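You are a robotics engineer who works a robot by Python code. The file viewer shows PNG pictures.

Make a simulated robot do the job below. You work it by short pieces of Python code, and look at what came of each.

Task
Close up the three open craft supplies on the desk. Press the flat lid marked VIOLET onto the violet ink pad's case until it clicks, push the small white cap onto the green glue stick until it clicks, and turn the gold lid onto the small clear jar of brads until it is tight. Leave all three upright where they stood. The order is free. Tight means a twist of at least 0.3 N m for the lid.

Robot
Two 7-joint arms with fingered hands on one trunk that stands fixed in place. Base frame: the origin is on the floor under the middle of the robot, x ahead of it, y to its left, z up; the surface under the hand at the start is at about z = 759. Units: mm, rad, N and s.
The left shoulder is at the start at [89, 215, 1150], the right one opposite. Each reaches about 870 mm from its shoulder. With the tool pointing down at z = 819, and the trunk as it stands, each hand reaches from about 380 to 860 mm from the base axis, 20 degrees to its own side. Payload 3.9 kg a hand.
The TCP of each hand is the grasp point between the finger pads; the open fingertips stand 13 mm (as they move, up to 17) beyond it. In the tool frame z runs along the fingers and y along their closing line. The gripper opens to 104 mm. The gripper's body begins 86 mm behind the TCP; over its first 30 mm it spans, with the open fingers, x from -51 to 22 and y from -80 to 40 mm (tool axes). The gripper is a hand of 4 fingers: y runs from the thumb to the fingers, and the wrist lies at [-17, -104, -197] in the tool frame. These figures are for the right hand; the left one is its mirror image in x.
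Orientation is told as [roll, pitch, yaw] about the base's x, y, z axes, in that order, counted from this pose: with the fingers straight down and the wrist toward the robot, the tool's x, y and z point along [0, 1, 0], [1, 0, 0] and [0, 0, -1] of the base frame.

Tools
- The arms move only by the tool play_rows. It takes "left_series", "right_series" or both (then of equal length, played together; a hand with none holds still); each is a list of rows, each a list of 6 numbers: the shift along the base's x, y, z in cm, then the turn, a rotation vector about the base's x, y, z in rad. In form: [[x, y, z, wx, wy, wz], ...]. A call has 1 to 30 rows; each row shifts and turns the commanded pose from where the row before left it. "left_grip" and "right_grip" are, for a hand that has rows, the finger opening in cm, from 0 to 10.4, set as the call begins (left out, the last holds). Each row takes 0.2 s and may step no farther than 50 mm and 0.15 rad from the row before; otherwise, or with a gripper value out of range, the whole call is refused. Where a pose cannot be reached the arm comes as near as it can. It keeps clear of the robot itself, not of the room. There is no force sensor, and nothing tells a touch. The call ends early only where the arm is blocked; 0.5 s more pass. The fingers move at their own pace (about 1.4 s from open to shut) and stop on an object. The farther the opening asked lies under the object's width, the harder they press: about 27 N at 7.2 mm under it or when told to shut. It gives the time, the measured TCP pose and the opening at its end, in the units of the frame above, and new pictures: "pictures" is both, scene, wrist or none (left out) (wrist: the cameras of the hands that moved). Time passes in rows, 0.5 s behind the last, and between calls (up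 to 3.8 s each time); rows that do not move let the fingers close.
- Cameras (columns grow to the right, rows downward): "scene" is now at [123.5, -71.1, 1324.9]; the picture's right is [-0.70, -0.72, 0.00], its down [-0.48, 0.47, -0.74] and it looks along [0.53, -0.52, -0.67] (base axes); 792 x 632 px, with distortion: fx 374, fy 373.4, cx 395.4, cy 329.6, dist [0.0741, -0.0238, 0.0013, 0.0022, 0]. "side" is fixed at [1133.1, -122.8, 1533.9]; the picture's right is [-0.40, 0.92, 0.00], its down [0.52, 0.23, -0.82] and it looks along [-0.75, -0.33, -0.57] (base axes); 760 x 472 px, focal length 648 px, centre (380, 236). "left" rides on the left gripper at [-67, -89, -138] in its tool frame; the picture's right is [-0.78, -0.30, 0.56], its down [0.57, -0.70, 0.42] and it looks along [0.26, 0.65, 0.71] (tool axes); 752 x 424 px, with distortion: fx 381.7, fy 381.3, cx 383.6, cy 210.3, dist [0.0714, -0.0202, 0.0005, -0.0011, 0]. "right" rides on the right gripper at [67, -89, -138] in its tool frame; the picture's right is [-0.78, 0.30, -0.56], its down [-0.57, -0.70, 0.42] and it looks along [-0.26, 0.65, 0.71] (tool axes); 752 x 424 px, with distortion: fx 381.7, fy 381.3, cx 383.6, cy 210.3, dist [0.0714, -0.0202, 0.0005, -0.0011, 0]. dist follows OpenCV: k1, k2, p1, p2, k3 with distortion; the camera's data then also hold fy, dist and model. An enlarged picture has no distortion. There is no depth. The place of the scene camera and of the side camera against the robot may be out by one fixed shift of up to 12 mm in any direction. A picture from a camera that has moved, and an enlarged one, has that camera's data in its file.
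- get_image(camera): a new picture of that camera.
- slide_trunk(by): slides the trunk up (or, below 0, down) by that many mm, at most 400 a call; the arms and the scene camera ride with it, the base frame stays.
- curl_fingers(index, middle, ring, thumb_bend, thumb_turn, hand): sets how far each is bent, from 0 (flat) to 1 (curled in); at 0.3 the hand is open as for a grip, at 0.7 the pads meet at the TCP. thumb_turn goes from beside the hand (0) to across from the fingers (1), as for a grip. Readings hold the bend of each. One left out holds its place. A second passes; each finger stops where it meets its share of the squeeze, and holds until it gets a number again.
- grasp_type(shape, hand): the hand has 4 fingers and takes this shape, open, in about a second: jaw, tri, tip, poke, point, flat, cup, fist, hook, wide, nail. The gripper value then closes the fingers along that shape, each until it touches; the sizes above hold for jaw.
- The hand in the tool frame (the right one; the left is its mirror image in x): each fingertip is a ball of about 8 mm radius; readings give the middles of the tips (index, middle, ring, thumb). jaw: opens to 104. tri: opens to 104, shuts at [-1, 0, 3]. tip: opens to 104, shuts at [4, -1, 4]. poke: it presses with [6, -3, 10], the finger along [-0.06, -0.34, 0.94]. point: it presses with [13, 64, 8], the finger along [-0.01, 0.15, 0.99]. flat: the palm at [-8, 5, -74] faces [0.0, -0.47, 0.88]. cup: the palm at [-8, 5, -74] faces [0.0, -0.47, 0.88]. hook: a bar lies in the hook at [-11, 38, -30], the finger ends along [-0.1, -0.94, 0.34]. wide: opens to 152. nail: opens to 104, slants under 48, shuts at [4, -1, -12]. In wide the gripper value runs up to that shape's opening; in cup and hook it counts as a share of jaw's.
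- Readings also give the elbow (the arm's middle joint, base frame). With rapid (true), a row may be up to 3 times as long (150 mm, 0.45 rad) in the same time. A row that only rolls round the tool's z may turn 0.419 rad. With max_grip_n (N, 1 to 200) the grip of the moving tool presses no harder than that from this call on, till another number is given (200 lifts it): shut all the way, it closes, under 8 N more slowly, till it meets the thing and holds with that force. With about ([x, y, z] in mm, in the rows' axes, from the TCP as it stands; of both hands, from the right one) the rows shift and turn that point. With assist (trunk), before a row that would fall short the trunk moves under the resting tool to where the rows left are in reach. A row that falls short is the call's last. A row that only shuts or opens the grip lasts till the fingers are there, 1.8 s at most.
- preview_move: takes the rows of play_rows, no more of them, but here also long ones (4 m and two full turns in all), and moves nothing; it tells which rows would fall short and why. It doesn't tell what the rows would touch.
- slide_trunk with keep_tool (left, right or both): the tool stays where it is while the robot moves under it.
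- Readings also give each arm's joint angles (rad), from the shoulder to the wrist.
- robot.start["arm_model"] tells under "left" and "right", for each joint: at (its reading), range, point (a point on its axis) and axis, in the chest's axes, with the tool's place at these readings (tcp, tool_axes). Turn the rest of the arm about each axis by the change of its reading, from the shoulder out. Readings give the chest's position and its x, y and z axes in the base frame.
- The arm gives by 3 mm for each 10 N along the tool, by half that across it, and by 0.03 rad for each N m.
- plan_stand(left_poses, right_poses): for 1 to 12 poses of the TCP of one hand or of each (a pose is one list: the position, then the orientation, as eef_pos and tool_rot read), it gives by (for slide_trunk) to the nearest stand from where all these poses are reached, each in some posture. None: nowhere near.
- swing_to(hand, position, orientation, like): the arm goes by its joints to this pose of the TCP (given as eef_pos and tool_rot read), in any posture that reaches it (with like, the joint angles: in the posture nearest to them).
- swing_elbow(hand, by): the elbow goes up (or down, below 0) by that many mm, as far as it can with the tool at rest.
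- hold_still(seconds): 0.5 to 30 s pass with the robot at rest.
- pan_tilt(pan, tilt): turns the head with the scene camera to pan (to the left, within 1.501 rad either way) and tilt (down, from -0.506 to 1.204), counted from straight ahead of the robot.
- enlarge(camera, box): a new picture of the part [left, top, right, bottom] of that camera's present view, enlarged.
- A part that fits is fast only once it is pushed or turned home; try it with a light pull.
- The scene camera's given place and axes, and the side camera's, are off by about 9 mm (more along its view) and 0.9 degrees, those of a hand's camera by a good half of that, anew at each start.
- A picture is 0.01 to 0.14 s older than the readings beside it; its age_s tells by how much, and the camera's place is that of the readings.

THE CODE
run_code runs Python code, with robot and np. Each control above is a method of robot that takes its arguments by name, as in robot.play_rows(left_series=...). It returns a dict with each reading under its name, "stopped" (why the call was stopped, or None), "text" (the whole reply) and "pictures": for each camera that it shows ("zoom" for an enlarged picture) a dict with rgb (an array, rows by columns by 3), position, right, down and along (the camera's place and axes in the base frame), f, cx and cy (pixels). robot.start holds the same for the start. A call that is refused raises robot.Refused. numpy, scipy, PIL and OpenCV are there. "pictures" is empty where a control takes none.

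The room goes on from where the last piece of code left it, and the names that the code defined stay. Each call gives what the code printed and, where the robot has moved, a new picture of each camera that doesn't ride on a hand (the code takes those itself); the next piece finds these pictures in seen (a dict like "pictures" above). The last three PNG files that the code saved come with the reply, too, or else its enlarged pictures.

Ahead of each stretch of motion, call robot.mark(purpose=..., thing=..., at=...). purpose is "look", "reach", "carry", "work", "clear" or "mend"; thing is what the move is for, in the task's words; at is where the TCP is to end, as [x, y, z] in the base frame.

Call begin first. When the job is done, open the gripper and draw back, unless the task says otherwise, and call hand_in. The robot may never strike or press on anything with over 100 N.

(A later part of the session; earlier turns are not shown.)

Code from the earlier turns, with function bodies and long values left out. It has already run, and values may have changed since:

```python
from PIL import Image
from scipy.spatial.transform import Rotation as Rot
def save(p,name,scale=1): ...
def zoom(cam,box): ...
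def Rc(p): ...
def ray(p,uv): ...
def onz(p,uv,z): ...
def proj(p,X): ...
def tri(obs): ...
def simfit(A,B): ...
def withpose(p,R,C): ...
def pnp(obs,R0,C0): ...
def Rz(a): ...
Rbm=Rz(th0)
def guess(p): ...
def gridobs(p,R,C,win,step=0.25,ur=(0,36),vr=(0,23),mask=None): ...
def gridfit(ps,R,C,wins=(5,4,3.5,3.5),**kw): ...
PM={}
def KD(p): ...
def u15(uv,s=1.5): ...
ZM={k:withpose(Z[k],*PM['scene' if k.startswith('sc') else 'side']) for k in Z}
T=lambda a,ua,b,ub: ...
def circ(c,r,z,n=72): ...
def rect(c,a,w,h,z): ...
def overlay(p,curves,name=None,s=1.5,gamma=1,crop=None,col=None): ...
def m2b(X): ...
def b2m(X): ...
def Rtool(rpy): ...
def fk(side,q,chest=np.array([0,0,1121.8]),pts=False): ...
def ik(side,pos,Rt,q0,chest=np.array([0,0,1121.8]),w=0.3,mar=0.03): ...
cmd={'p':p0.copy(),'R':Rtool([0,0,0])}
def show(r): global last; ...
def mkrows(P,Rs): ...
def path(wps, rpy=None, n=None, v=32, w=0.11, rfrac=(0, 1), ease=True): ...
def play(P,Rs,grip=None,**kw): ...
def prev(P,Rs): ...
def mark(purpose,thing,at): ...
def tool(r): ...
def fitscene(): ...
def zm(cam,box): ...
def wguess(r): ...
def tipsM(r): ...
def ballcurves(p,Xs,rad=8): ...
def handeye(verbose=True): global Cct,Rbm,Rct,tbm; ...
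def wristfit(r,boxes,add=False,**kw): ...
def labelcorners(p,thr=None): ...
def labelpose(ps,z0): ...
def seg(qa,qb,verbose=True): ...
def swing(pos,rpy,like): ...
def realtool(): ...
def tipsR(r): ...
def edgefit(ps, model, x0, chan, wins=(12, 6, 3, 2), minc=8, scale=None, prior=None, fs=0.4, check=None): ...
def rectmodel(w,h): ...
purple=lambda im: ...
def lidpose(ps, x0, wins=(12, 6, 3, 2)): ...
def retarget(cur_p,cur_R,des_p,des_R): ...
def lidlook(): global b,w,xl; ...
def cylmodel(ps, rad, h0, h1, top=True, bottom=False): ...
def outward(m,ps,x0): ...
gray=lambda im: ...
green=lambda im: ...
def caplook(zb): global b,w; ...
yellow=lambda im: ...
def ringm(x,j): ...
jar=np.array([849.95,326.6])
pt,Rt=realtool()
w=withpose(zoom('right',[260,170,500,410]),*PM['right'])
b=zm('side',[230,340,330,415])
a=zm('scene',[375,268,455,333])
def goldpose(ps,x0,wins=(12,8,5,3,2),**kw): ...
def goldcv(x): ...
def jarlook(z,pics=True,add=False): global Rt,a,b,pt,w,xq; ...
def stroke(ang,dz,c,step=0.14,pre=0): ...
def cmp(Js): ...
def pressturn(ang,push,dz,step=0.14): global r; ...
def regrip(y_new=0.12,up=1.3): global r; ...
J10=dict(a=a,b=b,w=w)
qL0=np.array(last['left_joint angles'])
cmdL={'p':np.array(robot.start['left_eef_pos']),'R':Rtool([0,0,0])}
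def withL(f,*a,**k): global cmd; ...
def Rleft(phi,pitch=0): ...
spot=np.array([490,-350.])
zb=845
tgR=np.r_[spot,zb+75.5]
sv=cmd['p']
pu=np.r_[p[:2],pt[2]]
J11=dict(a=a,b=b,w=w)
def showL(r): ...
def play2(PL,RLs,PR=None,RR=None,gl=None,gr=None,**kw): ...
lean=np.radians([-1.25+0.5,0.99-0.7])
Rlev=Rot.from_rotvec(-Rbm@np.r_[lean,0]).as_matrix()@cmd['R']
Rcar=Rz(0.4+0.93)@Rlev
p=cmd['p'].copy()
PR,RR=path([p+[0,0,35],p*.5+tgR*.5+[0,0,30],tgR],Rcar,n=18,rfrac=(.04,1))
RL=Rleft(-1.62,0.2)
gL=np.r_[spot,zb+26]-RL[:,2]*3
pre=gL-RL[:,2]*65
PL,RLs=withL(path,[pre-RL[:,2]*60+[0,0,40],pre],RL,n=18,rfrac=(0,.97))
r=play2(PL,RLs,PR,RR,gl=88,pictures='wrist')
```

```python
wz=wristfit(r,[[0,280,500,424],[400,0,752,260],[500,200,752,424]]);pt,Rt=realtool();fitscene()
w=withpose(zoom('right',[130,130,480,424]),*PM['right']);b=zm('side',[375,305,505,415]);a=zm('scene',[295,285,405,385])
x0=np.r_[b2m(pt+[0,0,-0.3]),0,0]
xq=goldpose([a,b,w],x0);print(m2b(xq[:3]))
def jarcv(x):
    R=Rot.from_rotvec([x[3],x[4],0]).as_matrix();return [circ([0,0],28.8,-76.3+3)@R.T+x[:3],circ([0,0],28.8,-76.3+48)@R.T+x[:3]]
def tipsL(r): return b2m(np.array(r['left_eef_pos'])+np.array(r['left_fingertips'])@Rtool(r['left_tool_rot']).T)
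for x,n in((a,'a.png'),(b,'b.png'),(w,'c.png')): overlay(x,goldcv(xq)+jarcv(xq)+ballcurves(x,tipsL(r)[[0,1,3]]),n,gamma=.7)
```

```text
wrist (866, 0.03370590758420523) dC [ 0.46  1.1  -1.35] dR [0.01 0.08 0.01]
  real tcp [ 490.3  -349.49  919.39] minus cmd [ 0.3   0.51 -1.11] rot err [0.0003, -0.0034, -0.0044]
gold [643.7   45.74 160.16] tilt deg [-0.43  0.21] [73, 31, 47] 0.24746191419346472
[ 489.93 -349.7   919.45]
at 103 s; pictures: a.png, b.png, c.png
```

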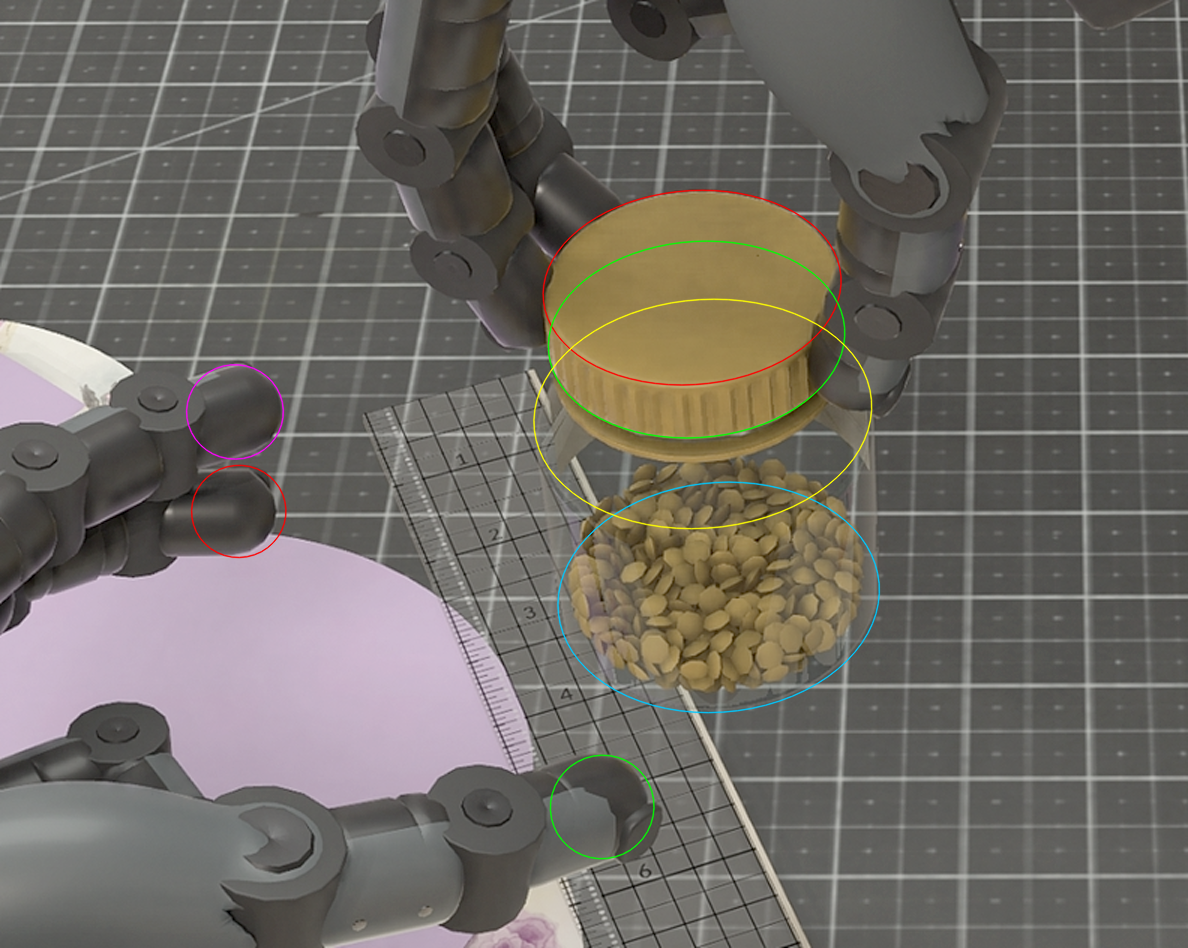

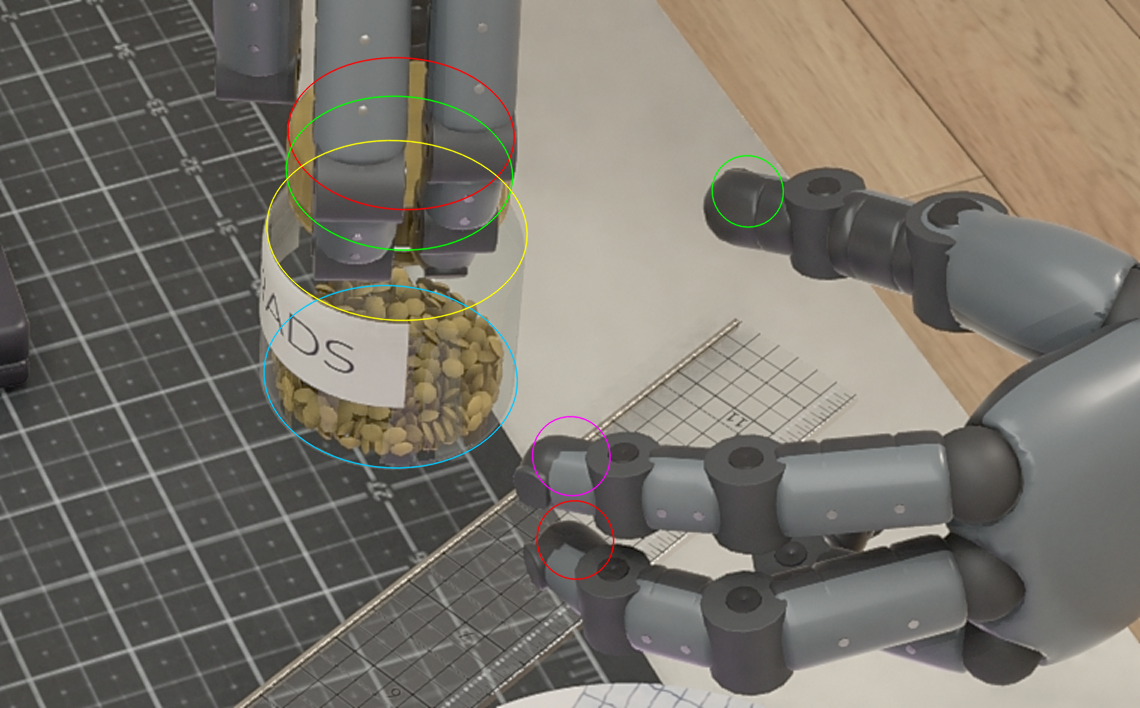

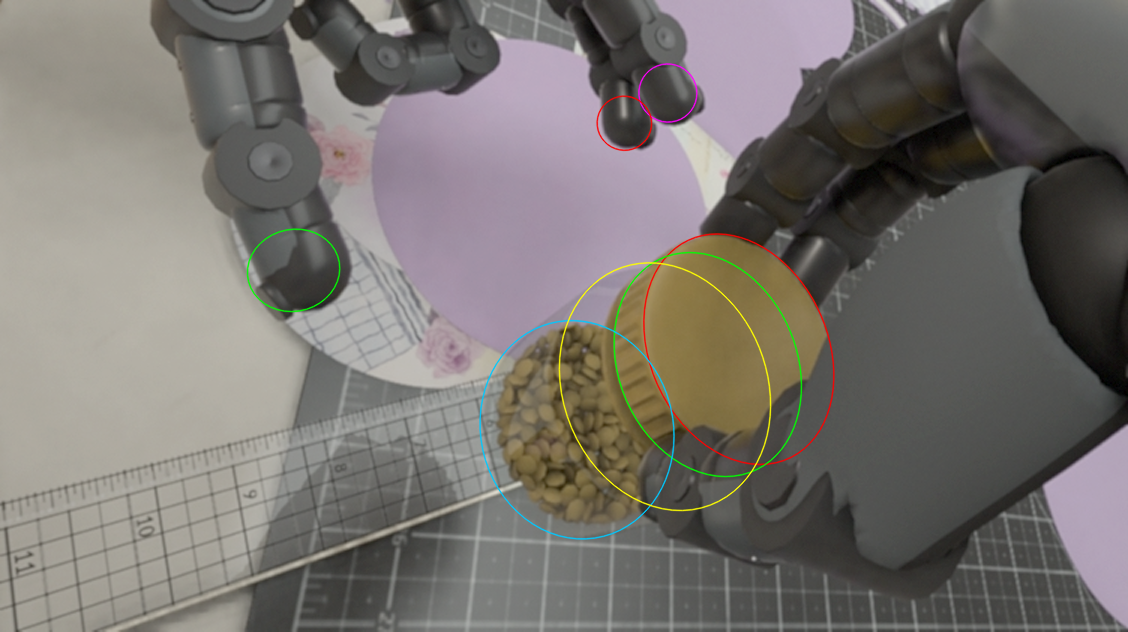

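```python
gL=np.array([490.0,-349.7,868.0])-RL[:,2]*3.5
PL,RLs=withL(path,[gL],RL,n=6)
print(robot.preview_move(left_series=withL(mkrows,PL,RLs))['text'].split('\n')[0])
mark('reach','small clear jar of brads',gL)
r=play2(PL,RLs,gl=80)
r=play2([gL],[RL],gl=0,max_grip_n=200,pictures='wrist')
BX2=[[0,280,500,424],[400,0,752,260],[500,200,752,424]]
def airlook(fit=True):
    global a,b,w,wl,pt,Rt,xq
    wristfit(r,BX2);pt,Rt=realtool();fitscene()
    w=withpose(zoom('right',[220,170,480,424]),*PM['right']);b=zm('side',[365,305,475,400]);a=zm('scene',[315,285,405,370]);wl=zoom('left',[330,150,600,400])
    if fit: xq=goldpose([a,b,w],xq,wins=(8,5,3,2))
    return dict(a=a,b=b,w=w,l=wl)
K0=airlook()
overlay(a,[],'a.png',gamma=.7);overlay(b,[],'b.png',gamma=.7);overlay(wl,[],'c.png',gamma=.7)
```

```text
every row is in reach
t 104.8 stopped None pos [490.0, -348.9, 920.9] rot [-0.005, -0.03, 0.393] gap 35.8
  cmd [ 490.  -350.   920.5] [-0.0031, -0.0257, 0.4001] tips [[9.2, 26.6, 4.3], [-11.6, 26.2, 3.6], [-29.8, -3.7, -63.7], [-0.8, -29.9, 2.9]] bend [0.55, 0.56, 1.0, 0.6, 1.0]
  q [0.007, 0.771, 0.271, 2.257, 1.005, -1.543, -0.014] elbow [101.5, -430.8, 922.5] chest [0.4, -0.6, 1122.4]
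  L pos [490.5, -345.9, 870.1] cmd [ 490.17 -346.27  868.7 ] gap 81.4 tips [[-10.6, 46.9, 3.6], [11.6, 47.4, 3.7], [30.3, -7.5, -53.6], [-0.7, -49.1, 2.6]] q [0.649, -0.024, -0.871, 1.278, -2.878, 0.258, -1.464] elbow [255.9, 172.6, 899.2]
  L rot err [-0.0002, 0.001, -0.0038]
t 106.5 stopped None pos [490.0, -348.7, 920.9] rot [-0.005, -0.03, 0.393] gap 35.8
  cmd [ 490.  -350.   920.5] [-0.0031, -0.0257, 0.4001] tips [[9.2, 26.6, 4.3], [-11.6, 26.2, 3.6], [-29.8, -3.7, -63.7], [0.5, -30.3, 3.1]] bend [0.55, 0.56, 1.0, 0.6, 1.0]
  q [0.007, 0.771, 0.271, 2.257, 1.005, -1.545, -0.014] elbow [101.5, -430.8, 922.5] chest [0.4, -0.4, 1122.4]
  L pos [490.7, -345.5, 870.3] cmd [ 490.17 -346.27  868.7 ] gap 55.5 tips [[-10.0, 33.1, 4.1], [10.6, 32.4, 3.8], [30.3, -7.5, -53.6], [-0.4, -39.3, 3.7]] q [0.649, -0.024, -0.871, 1.279, -2.88, 0.26, -1.464] elbow [259.6, 175.4, 902.6]
  L rot err [0.0018, 0.0009, -0.0038]
wrist (855, 0.03228291436796052) dC [ 0.48  1.27 -1.42] dR [-0.03  0.16  0.03]
  real tcp [ 490.35 -349.59  919.23] minus cmd [ 0.35  0.41 -1.27] rot err [0.001, -0.0028, -0.0052]
gold [643.53  45.53 159.86] tilt deg [-1.62  0.64] [74, 30, 47] 0.2672716347829394
at 106 s; pictures: scene, side, a.png, b.png, c.png
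```

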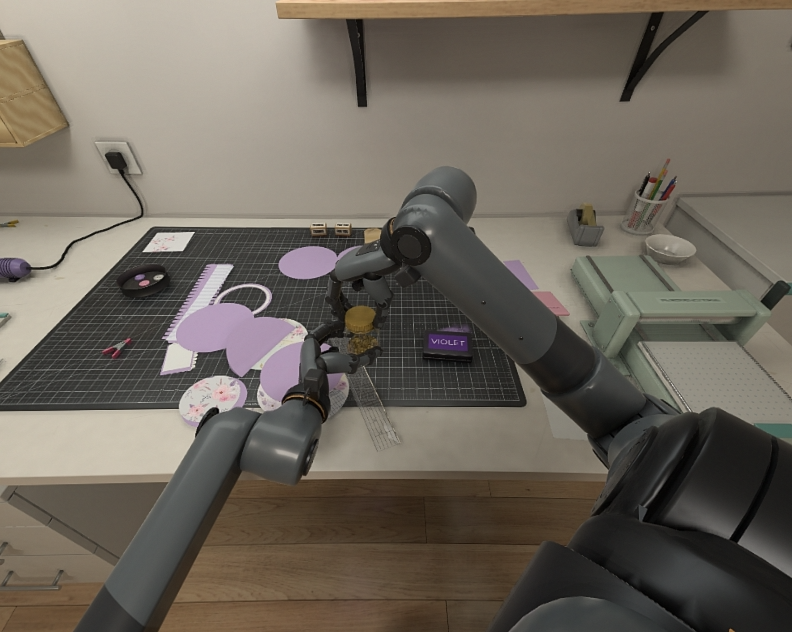

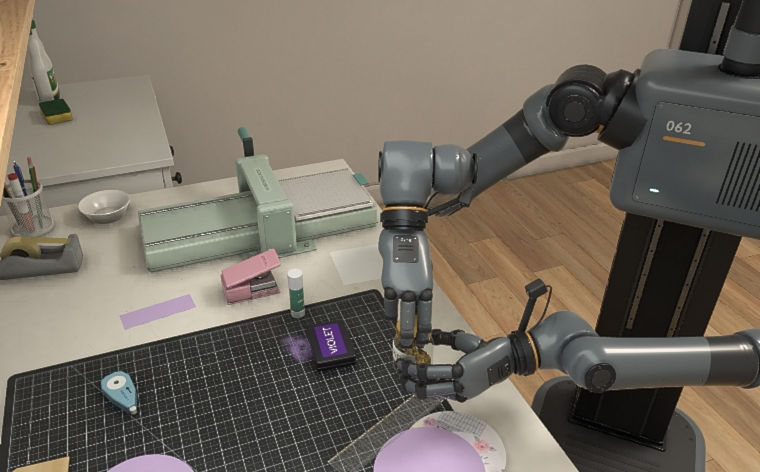

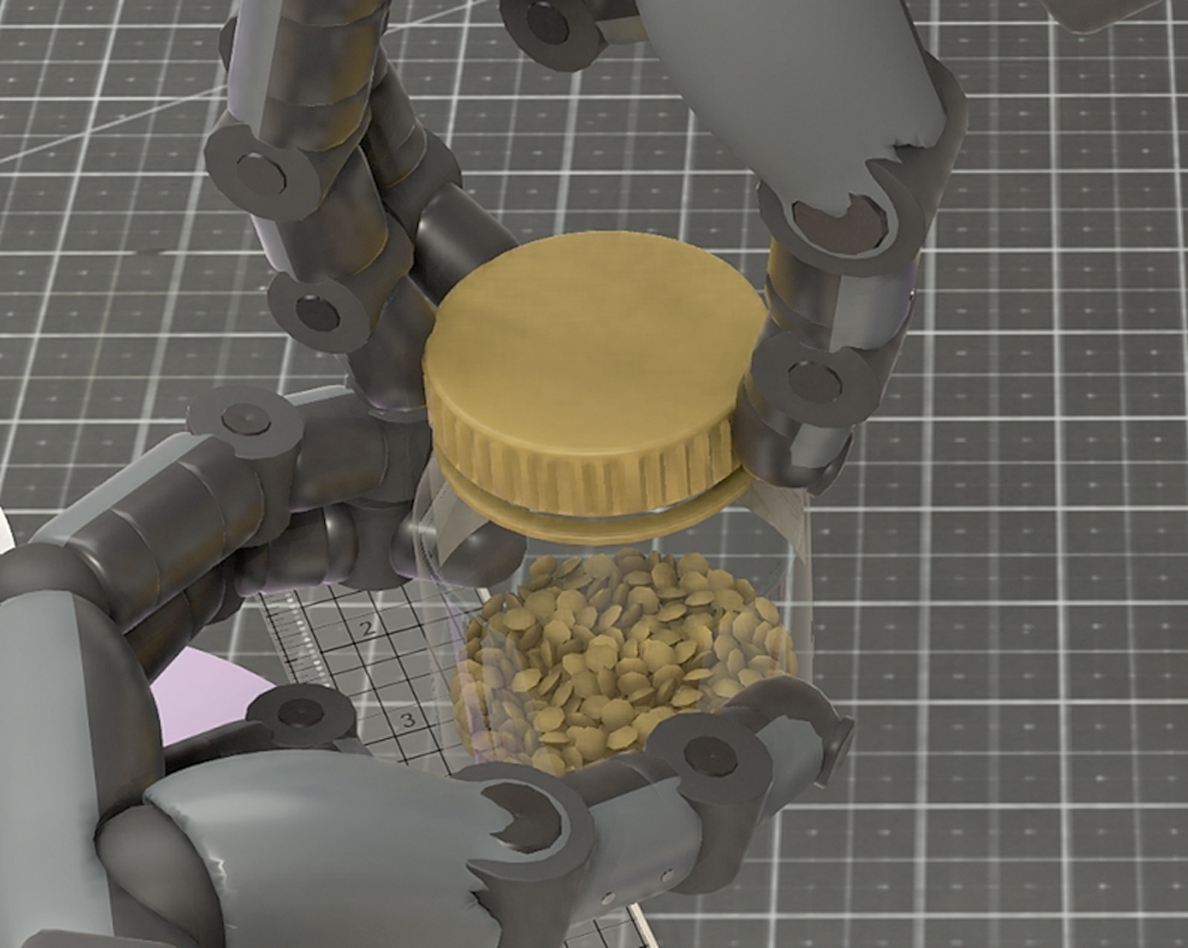

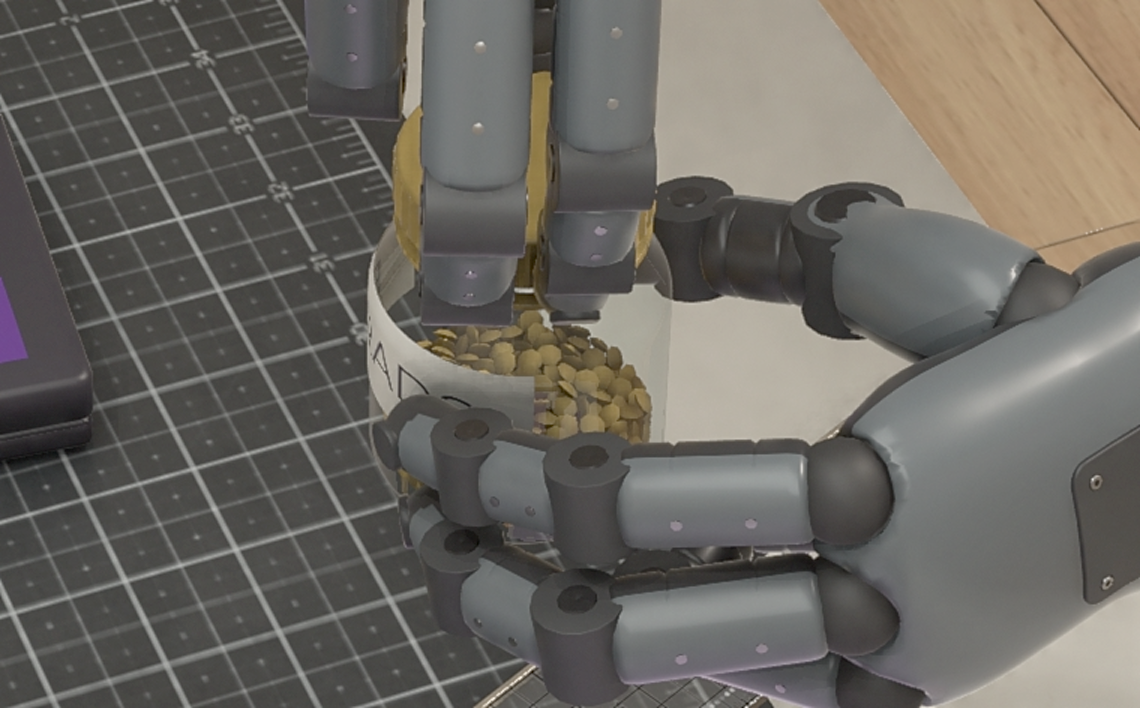

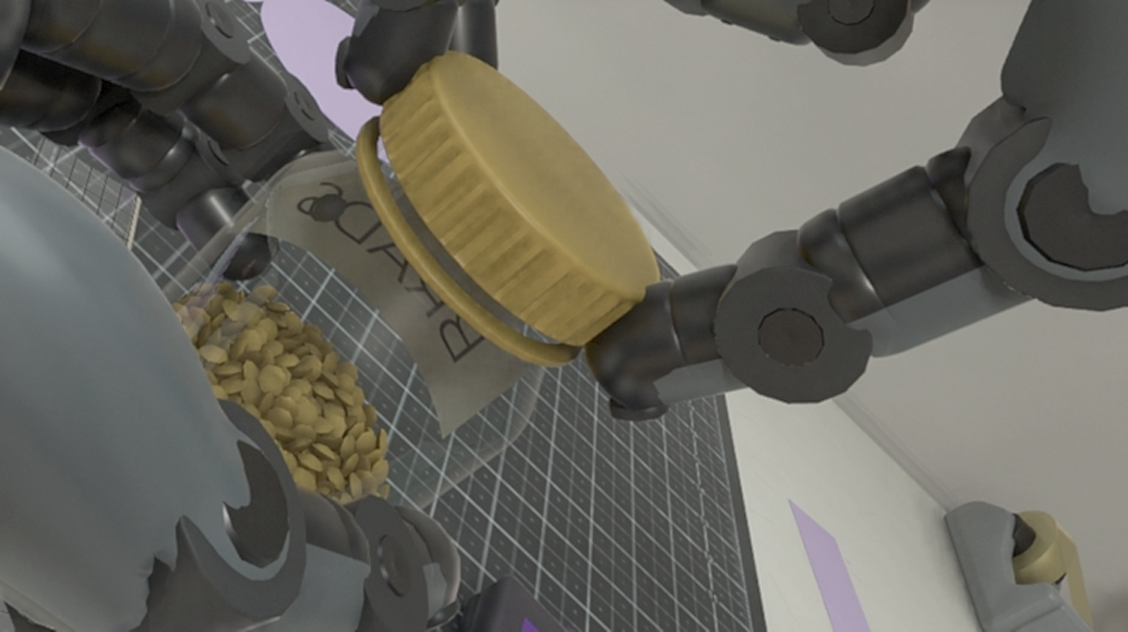

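```python
cA=np.array([489.7,-350.1,0])
mark('work','gold lid',cmd['p'])
def airturn(ang,dz=0,step=0.1):
    global r
    P,Rs=stroke(ang,dz,cA,step=step)
    r=play(P,Rs,pictures='wrist');showL(r)
    return airlook()
def cmpK(Ks):
    Image.fromarray(np.hstack([overlay(K['a'],[],gamma=.7)[150:850,300:900] for K in Ks])).save('a.png')
    Image.fromarray(np.hstack([overlay(K['l'],[],gamma=.7)[0:620,130:830] for K in Ks])).save('b.png')
    Image.fromarray(np.hstack([overlay(K['w'],[],gamma=.7)[100:600,330:830] for K in Ks])).save('c.png')
K1=airturn(-0.3,-0.15)
cmpK([K0,K1])
```

```text
t 108.0 stopped None pos [489.7, -348.9, 921.3] rot [0.002, -0.028, 0.109] gap 34.2
  cmd [ 490.02 -350.09  920.35] [-0.0031, -0.0257, 0.1001] tips [[9.5, 26.7, 4.2], [-11.6, 26.2, 3.6], [-29.8, -3.7, -63.7], [-2.7, -30.0, 1.4]] bend [0.56, 0.56, 1.0, 0.6, 1.0]
  q [-0.01, 0.752, 0.201, 2.323, 0.768, -1.559, 0.283] elbow [95.4, -427.1, 915.5] chest [0.3, -0.5, 1122.4]
  L pos [490.1, -347.1, 870.4] cmd [ 490.17 -346.27  868.7 ] gap 45.1 tips [[-9.8, 30.7, 3.5], [10.6, 31.0, 4.1], [30.2, -6.0, -63.1], [-0.6, -34.5, 2.5]] q [0.663, -0.017, -0.88, 1.274, -2.864, 0.257, -1.461] elbow [261.5, 175.0, 902.0]
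  L rot err [0.0009, 0.002, -0.0108]
wrist (1293, 0.03228612452666374) dC [ 0.31  0.9  -1.66] dR [ 0.01 -0.05 -0.05]
  real tcp [ 490.12 -349.87  919.7 ] minus cmd [ 0.11  0.22 -0.65] rot err [0.0053, -0.0023, 0.008]
gold [644.86  47.18 160.24] tilt deg [-2.84  1.47] [62, 35, 47] 0.22617268517828235
at 108 s; pictures: scene, side, a.png, b.png, c.png
```

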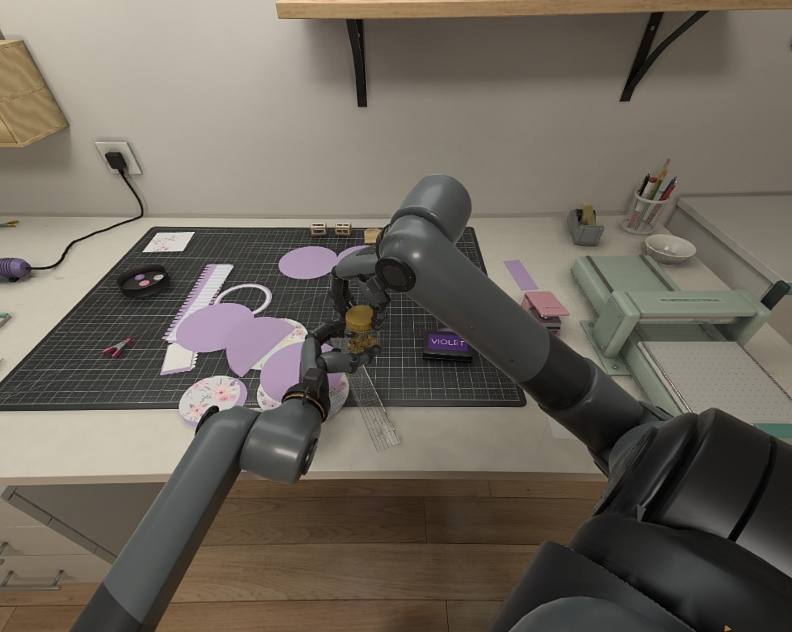

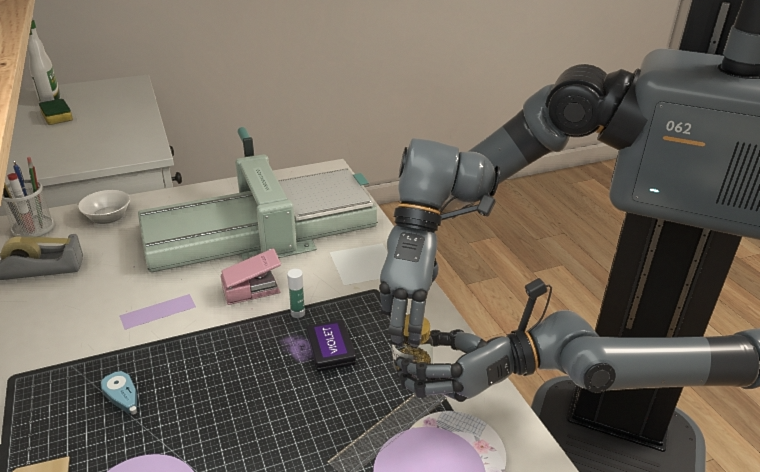

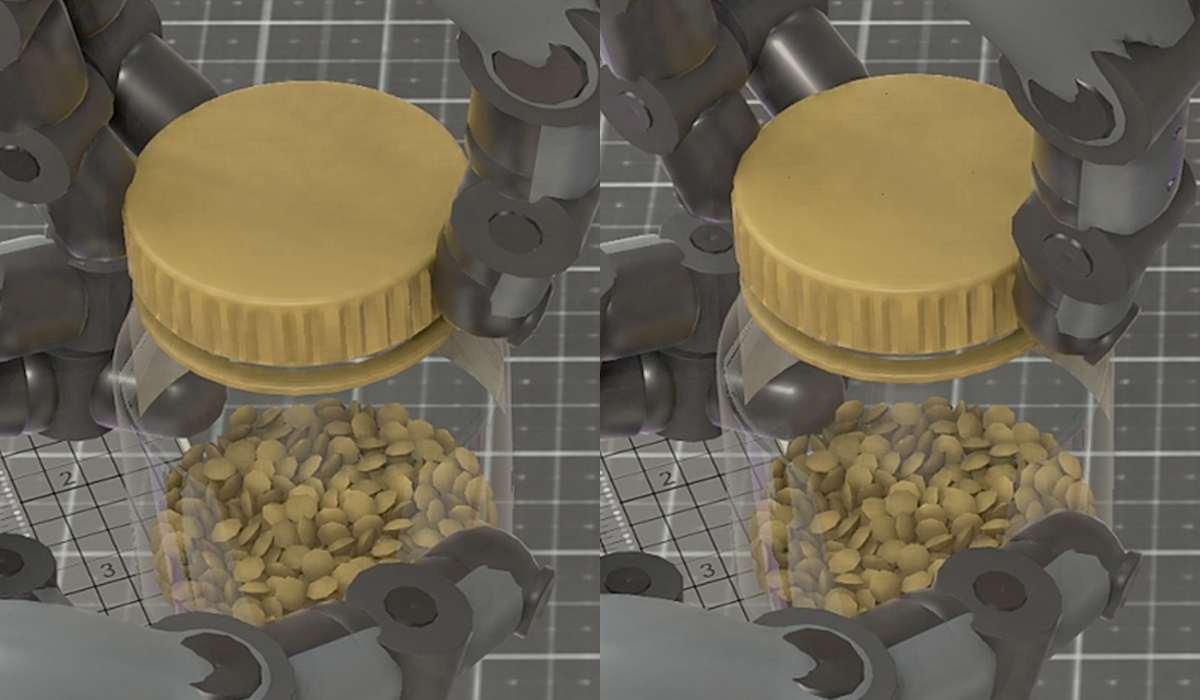

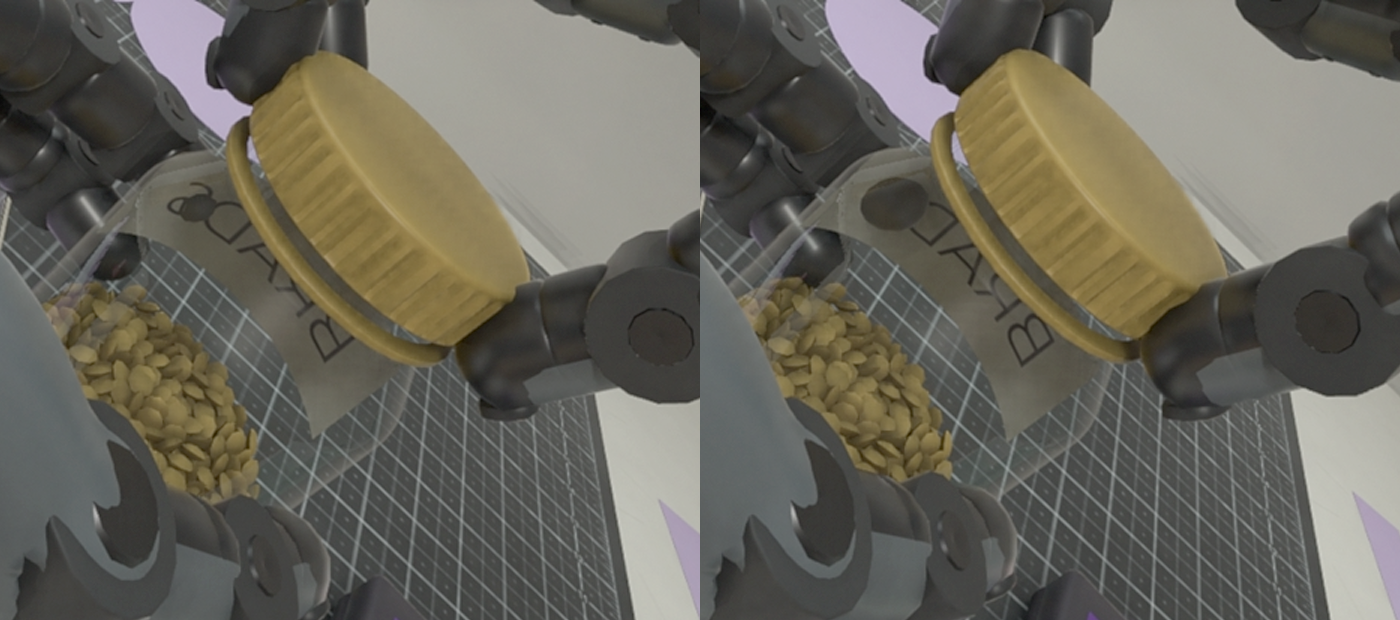

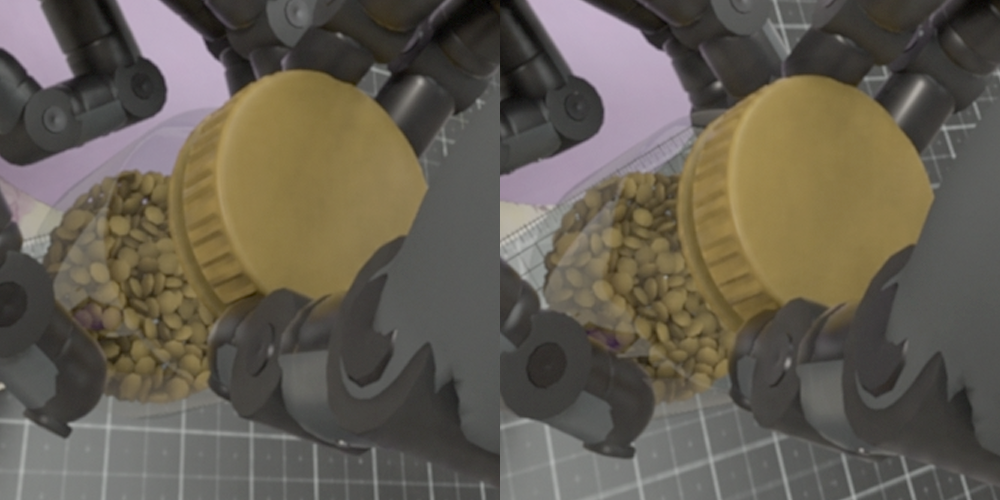

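```python
K2=airturn(-0.3,-0.15)
cmpK([K1,K2])
```

```text
t 109.4 stopped None pos [489.7, -348.9, 921.0] rot [-0.003, -0.028, -0.187] gap 34.1
  cmd [ 490.   -350.19  920.2 ] [-0.0031, -0.0257, -0.1999] tips [[9.5, 26.7, 4.2], [-11.6, 26.2, 3.6], [-29.8, -3.7, -63.7], [-2.6, -30.4, 2.5]] bend [0.56, 0.56, 1.0, 0.6, 1.0]
  q [0.01, 0.74, 0.096, 2.353, 0.524, -1.639, 0.581] elbow [97.5, -419.7, 909.9] chest [0.4, -0.4, 1122.4]
  L pos [489.8, -346.8, 870.2] cmd [ 490.17 -346.27  868.7 ] gap 44.5 tips [[-10.3, 31.7, 4.1], [11.9, 32.4, 3.4], [30.1, -4.9, -63.9], [0.7, -33.5, 2.6]] q [0.675, -0.01, -0.89, 1.271, -2.848, 0.25, -1.459] elbow [264.7, 176.2, 906.9]
  L rot err [0.0009, 0.001, -0.0198]
wrist (1364, 0.03401836703964682) dC [ 0.66  1.23 -1.57] dR [-0.09  0.08 -0.02]
  real tcp [ 490.3  -349.93  919.36] minus cmd [ 0.3   0.25 -0.84] rot err [0.0012, -0.003, 0.0142]
gold [645.46  46.82 159.72] tilt deg [-2.87  3.25] [53, 44, 49] 0.43549939186751574
at 109 s; pictures: scene, side, a.png, b.png, c.png
```

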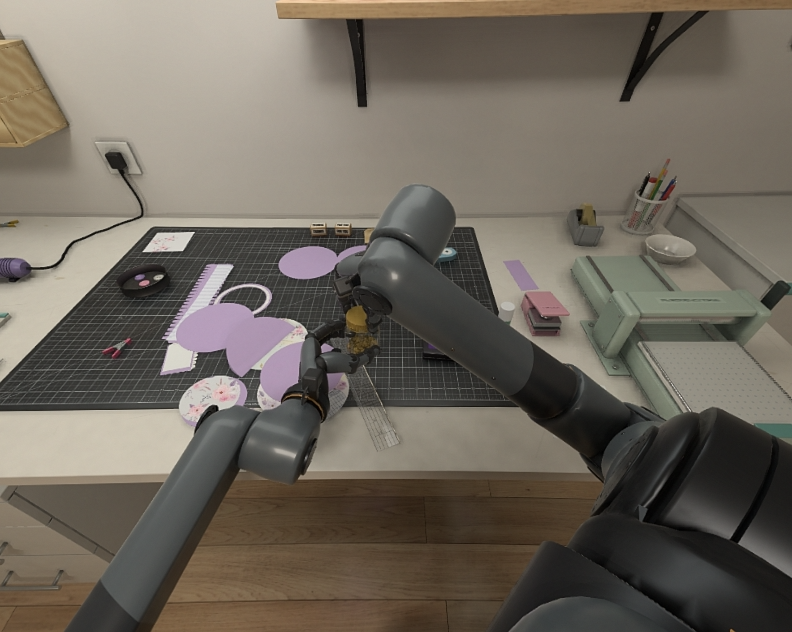

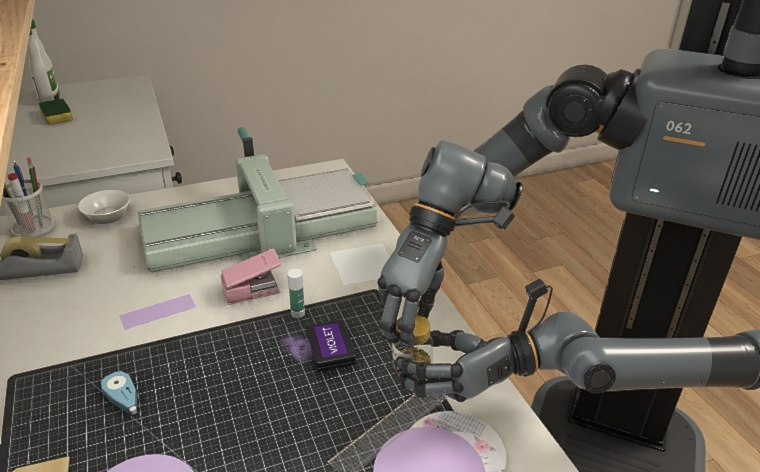

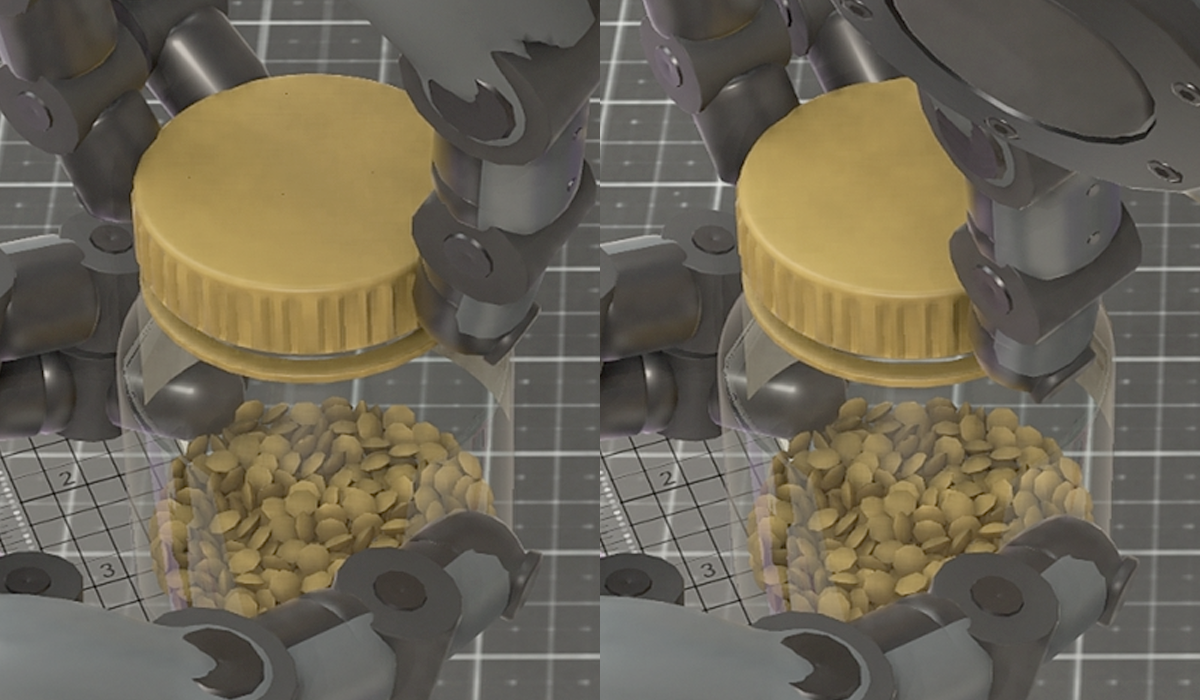

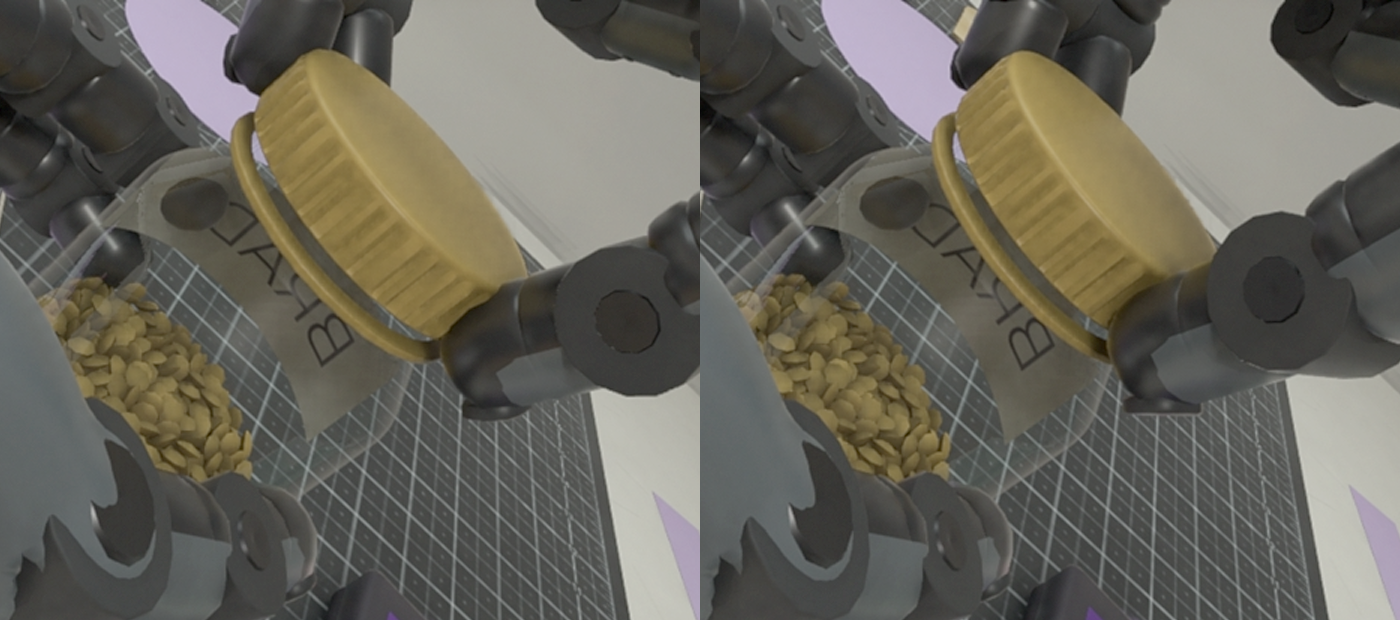

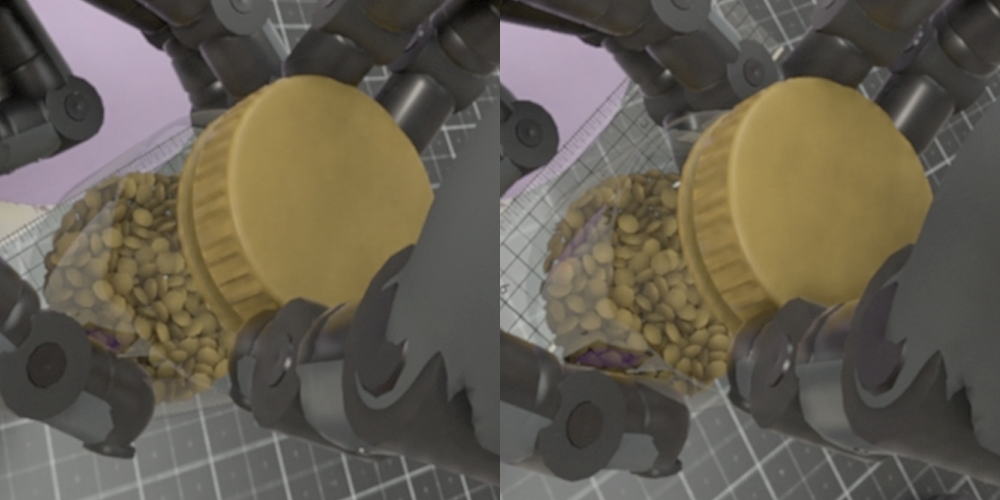

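```python
P,Rs=stroke(-0.12,-0.05,cA,step=0.12)
r=play(P,Rs,pictures='wrist');showL(r);K3=airlook()
cmpK([K2,K3])
```

```text
t 110.2 stopped None pos [490.4, -348.5, 921.1] rot [0.002, -0.025, -0.303] gap 34.1
  cmd [ 489.99 -350.22  920.15] [-0.0031, -0.0257, -0.3199] tips [[9.5, 26.7, 4.2], [-11.6, 26.2, 3.6], [-29.8, -3.7, -63.7], [-2.1, -29.8, 3.2]] bend [0.56, 0.56, 1.0, 0.6, 1.0]
  q [0.035, 0.733, 0.049, 2.351, 0.44, -1.693, 0.695] elbow [113.3, -414.4, 909.3] chest [0.5, -0.3, 1122.3]
  L pos [491.7, -346.7, 871.0] cmd [ 490.17 -346.27  868.7 ] gap 44.8 tips [[-10.3, 31.7, 4.1], [11.9, 32.4, 3.4], [30.2, -4.3, -64.1], [-0.2, -34.3, 2.6]] q [0.677, -0.007, -0.892, 1.271, -2.847, 0.248, -1.459] elbow [266.0, 176.1, 902.1]
  L rot err [0.0007, -0.001, -0.0208]
wrist (1265, 0.03663736958996143) dC [ 0.04  0.99 -1.87] dR [ 0.01 -0.11  0.11]
  real tcp [ 491.04 -349.56  919.45] minus cmd [ 1.05  0.66 -0.7 ] rot err [0.0025, -0.0004, 0.0175]
gold [644.69  46.72 160.  ] tilt deg [-2.33  3.9 ] [39, 45, 48] 0.36804325417261863
at 110 s; pictures: scene, side, a.png, b.png, c.png
```

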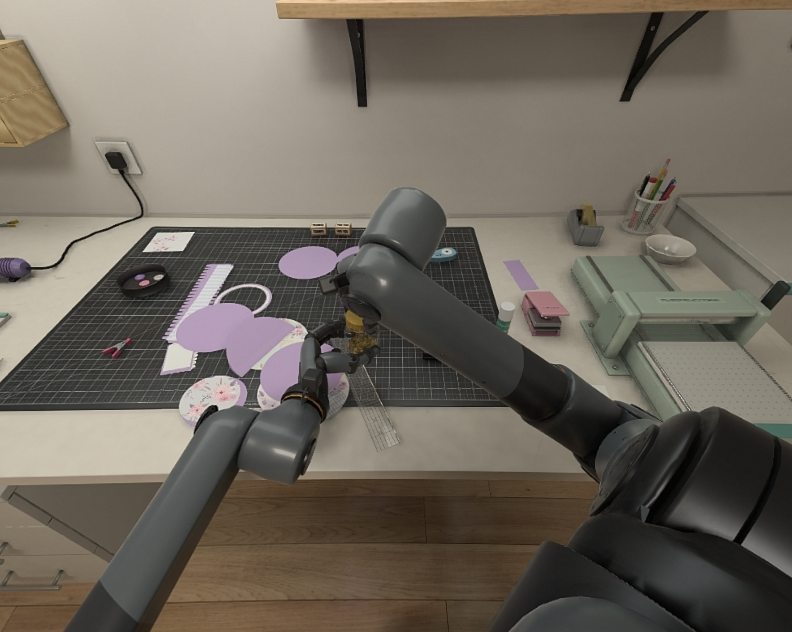

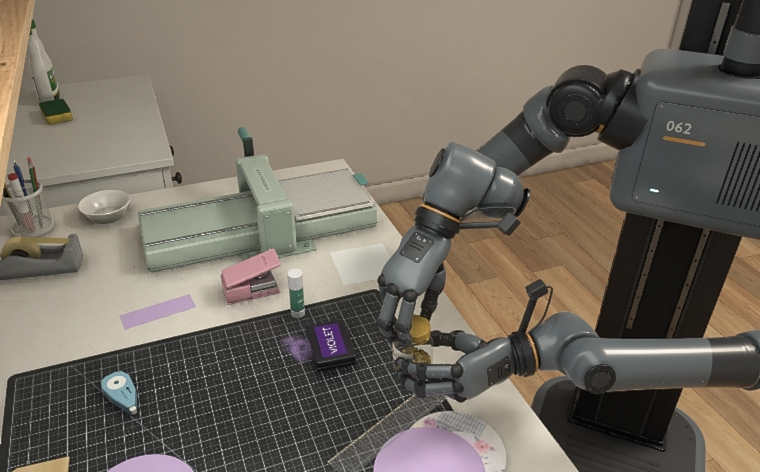

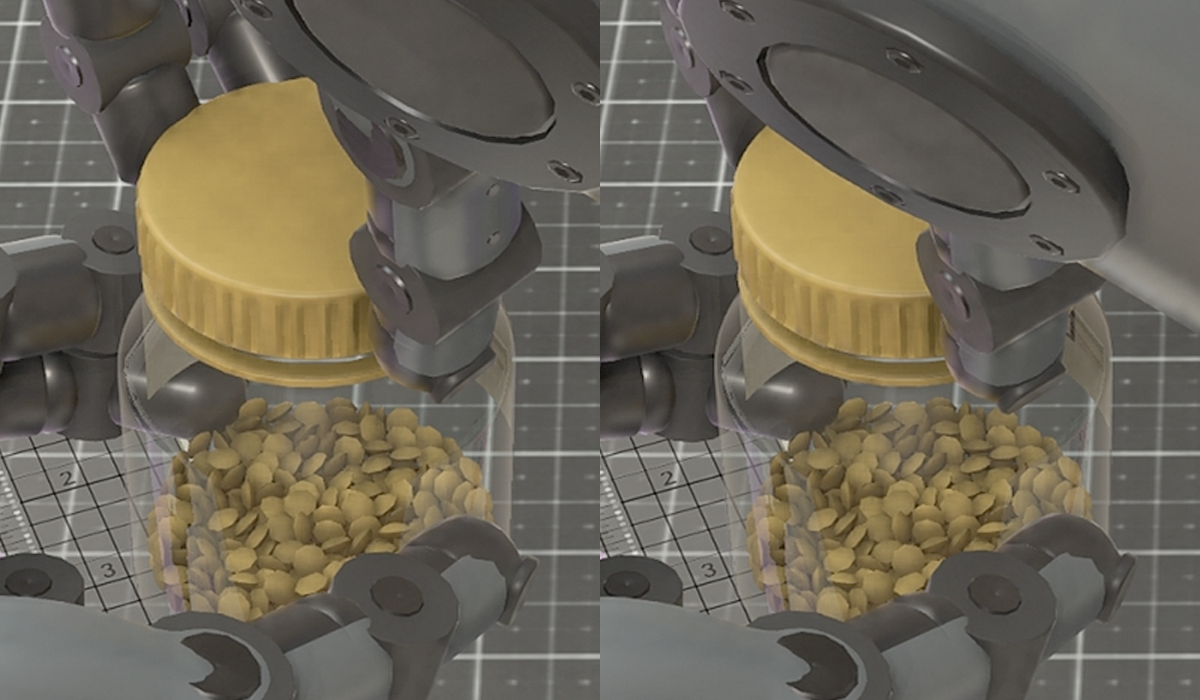

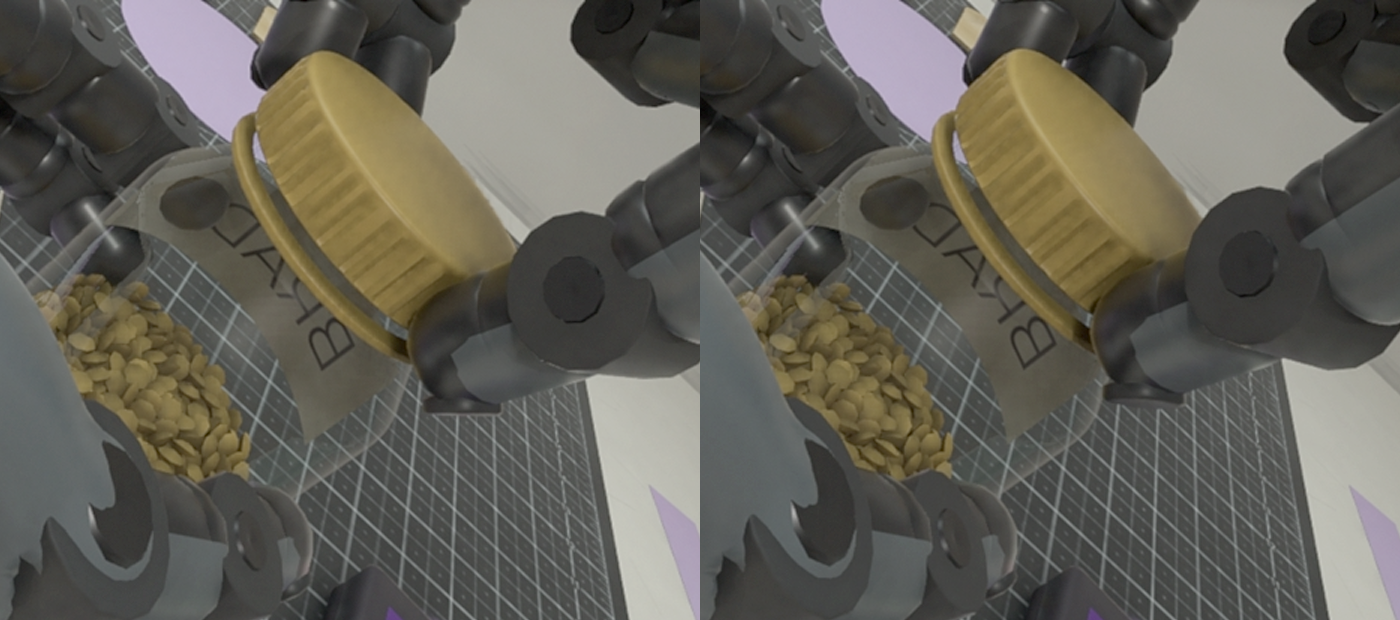

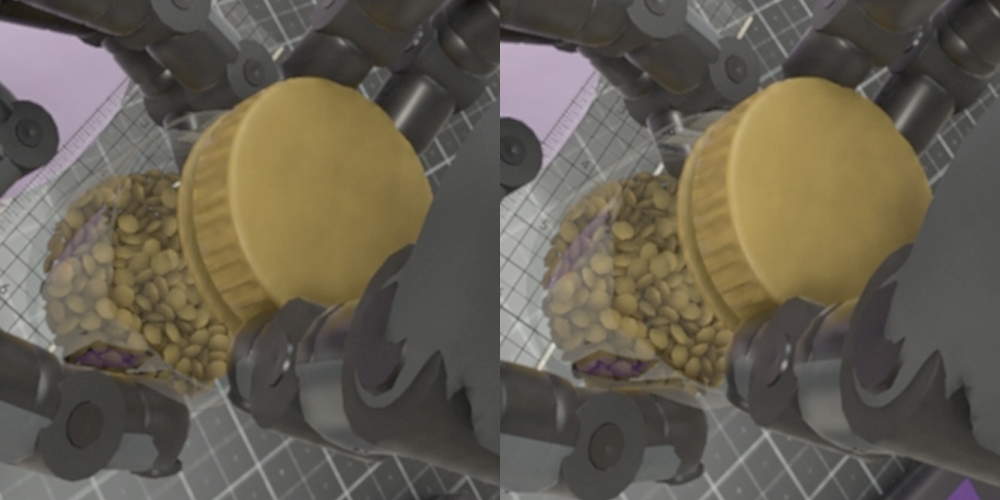

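```python
back=gL-RL[:,2]*75
mark('clear','small clear jar of brads',back)
PL,RLs=withL(path,[back],RL,n=5)
r=play2([gL]*3+list(PL),[RL]*3+RLs,gl=82,pictures='wrist')
r['pictures']
K4=airlook()
def labelaz(p,uv,c,rad=29):
    o,d=ray(p,uv);A=d[:2]@d[:2];B=2*d[:2]@(o[:2]-c[:2]);C=(o[:2]-c[:2])@(o[:2]-c[:2])-rad**2
    t=(-B-np.sqrt(B*B-4*A*C))/(2*A);X=o+t*d;return np.degrees(np.arctan2(X[1]-c[1],X[0]-c[0])),X[2]
print('start label edge',labelaz(ZM['si_j'],u15((265+350,562),2),jar),labelaz(ZM['si_j'],u15((290+350,712),2),jar))
for x,n in((a,'a.png'),(b,'b.png'),(wl,'c.png')): overlay(x,(goldcv(xq)+jarcv(xq)) if x is not wl else [],n,gamma=.7)
```

```text
t 113.2 stopped None pos [489.5, -349.0, 920.1] rot [-0.002, -0.022, -0.325] gap 36.6
  cmd [ 489.99 -350.22  920.15] [-0.0031, -0.0257, -0.3199] tips [[8.2, 27.0, 4.2], [-11.6, 26.2, 3.6], [-29.8, -3.7, -63.7], [0.3, -30.6, 3.2]] bend [0.55, 0.56, 1.0, 0.59, 1.0]
  q [0.04, 0.733, 0.044, 2.349, 0.428, -1.705, 0.714] elbow [111.7, -415.9, 909.9] chest [0.4, -0.3, 1122.5]
  L pos [496.5, -272.2, 884.5] cmd [ 493.78 -272.86  883.6 ] gap 82.8 tips [[-11.2, 48.1, 3.7], [11.0, 49.0, 4.0], [30.3, -6.7, -54.9], [1.3, -49.7, 2.3]] q [0.592, 0.211, -0.866, 1.515, -2.688, 0.293, -1.555] elbow [256.7, 244.0, 895.4]
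  L rot err [0.0029, 0.0019, -0.0028]
wrist (1310, 0.03733111223126896) dC [0.29 1.39 0.19] dR [-0.13 -0.02 -0.05]
  real tcp [ 490.66 -350.11  920.44] minus cmd [0.67 0.11 0.29] rot err [0.0025, 0.0007, -0.0045]
gold [643.82  46.14 161.31] tilt deg [-1.04  3.11] [38, 51, 54] 0.26689272837752814
start label edge (np.float64(140.32257106152613), np.float64(46.93265621290868)) (np.float64(138.52113883509008), np.float64(22.328281153270495))
at 113 s; pictures: scene, side, a.png, b.png, c.png
```

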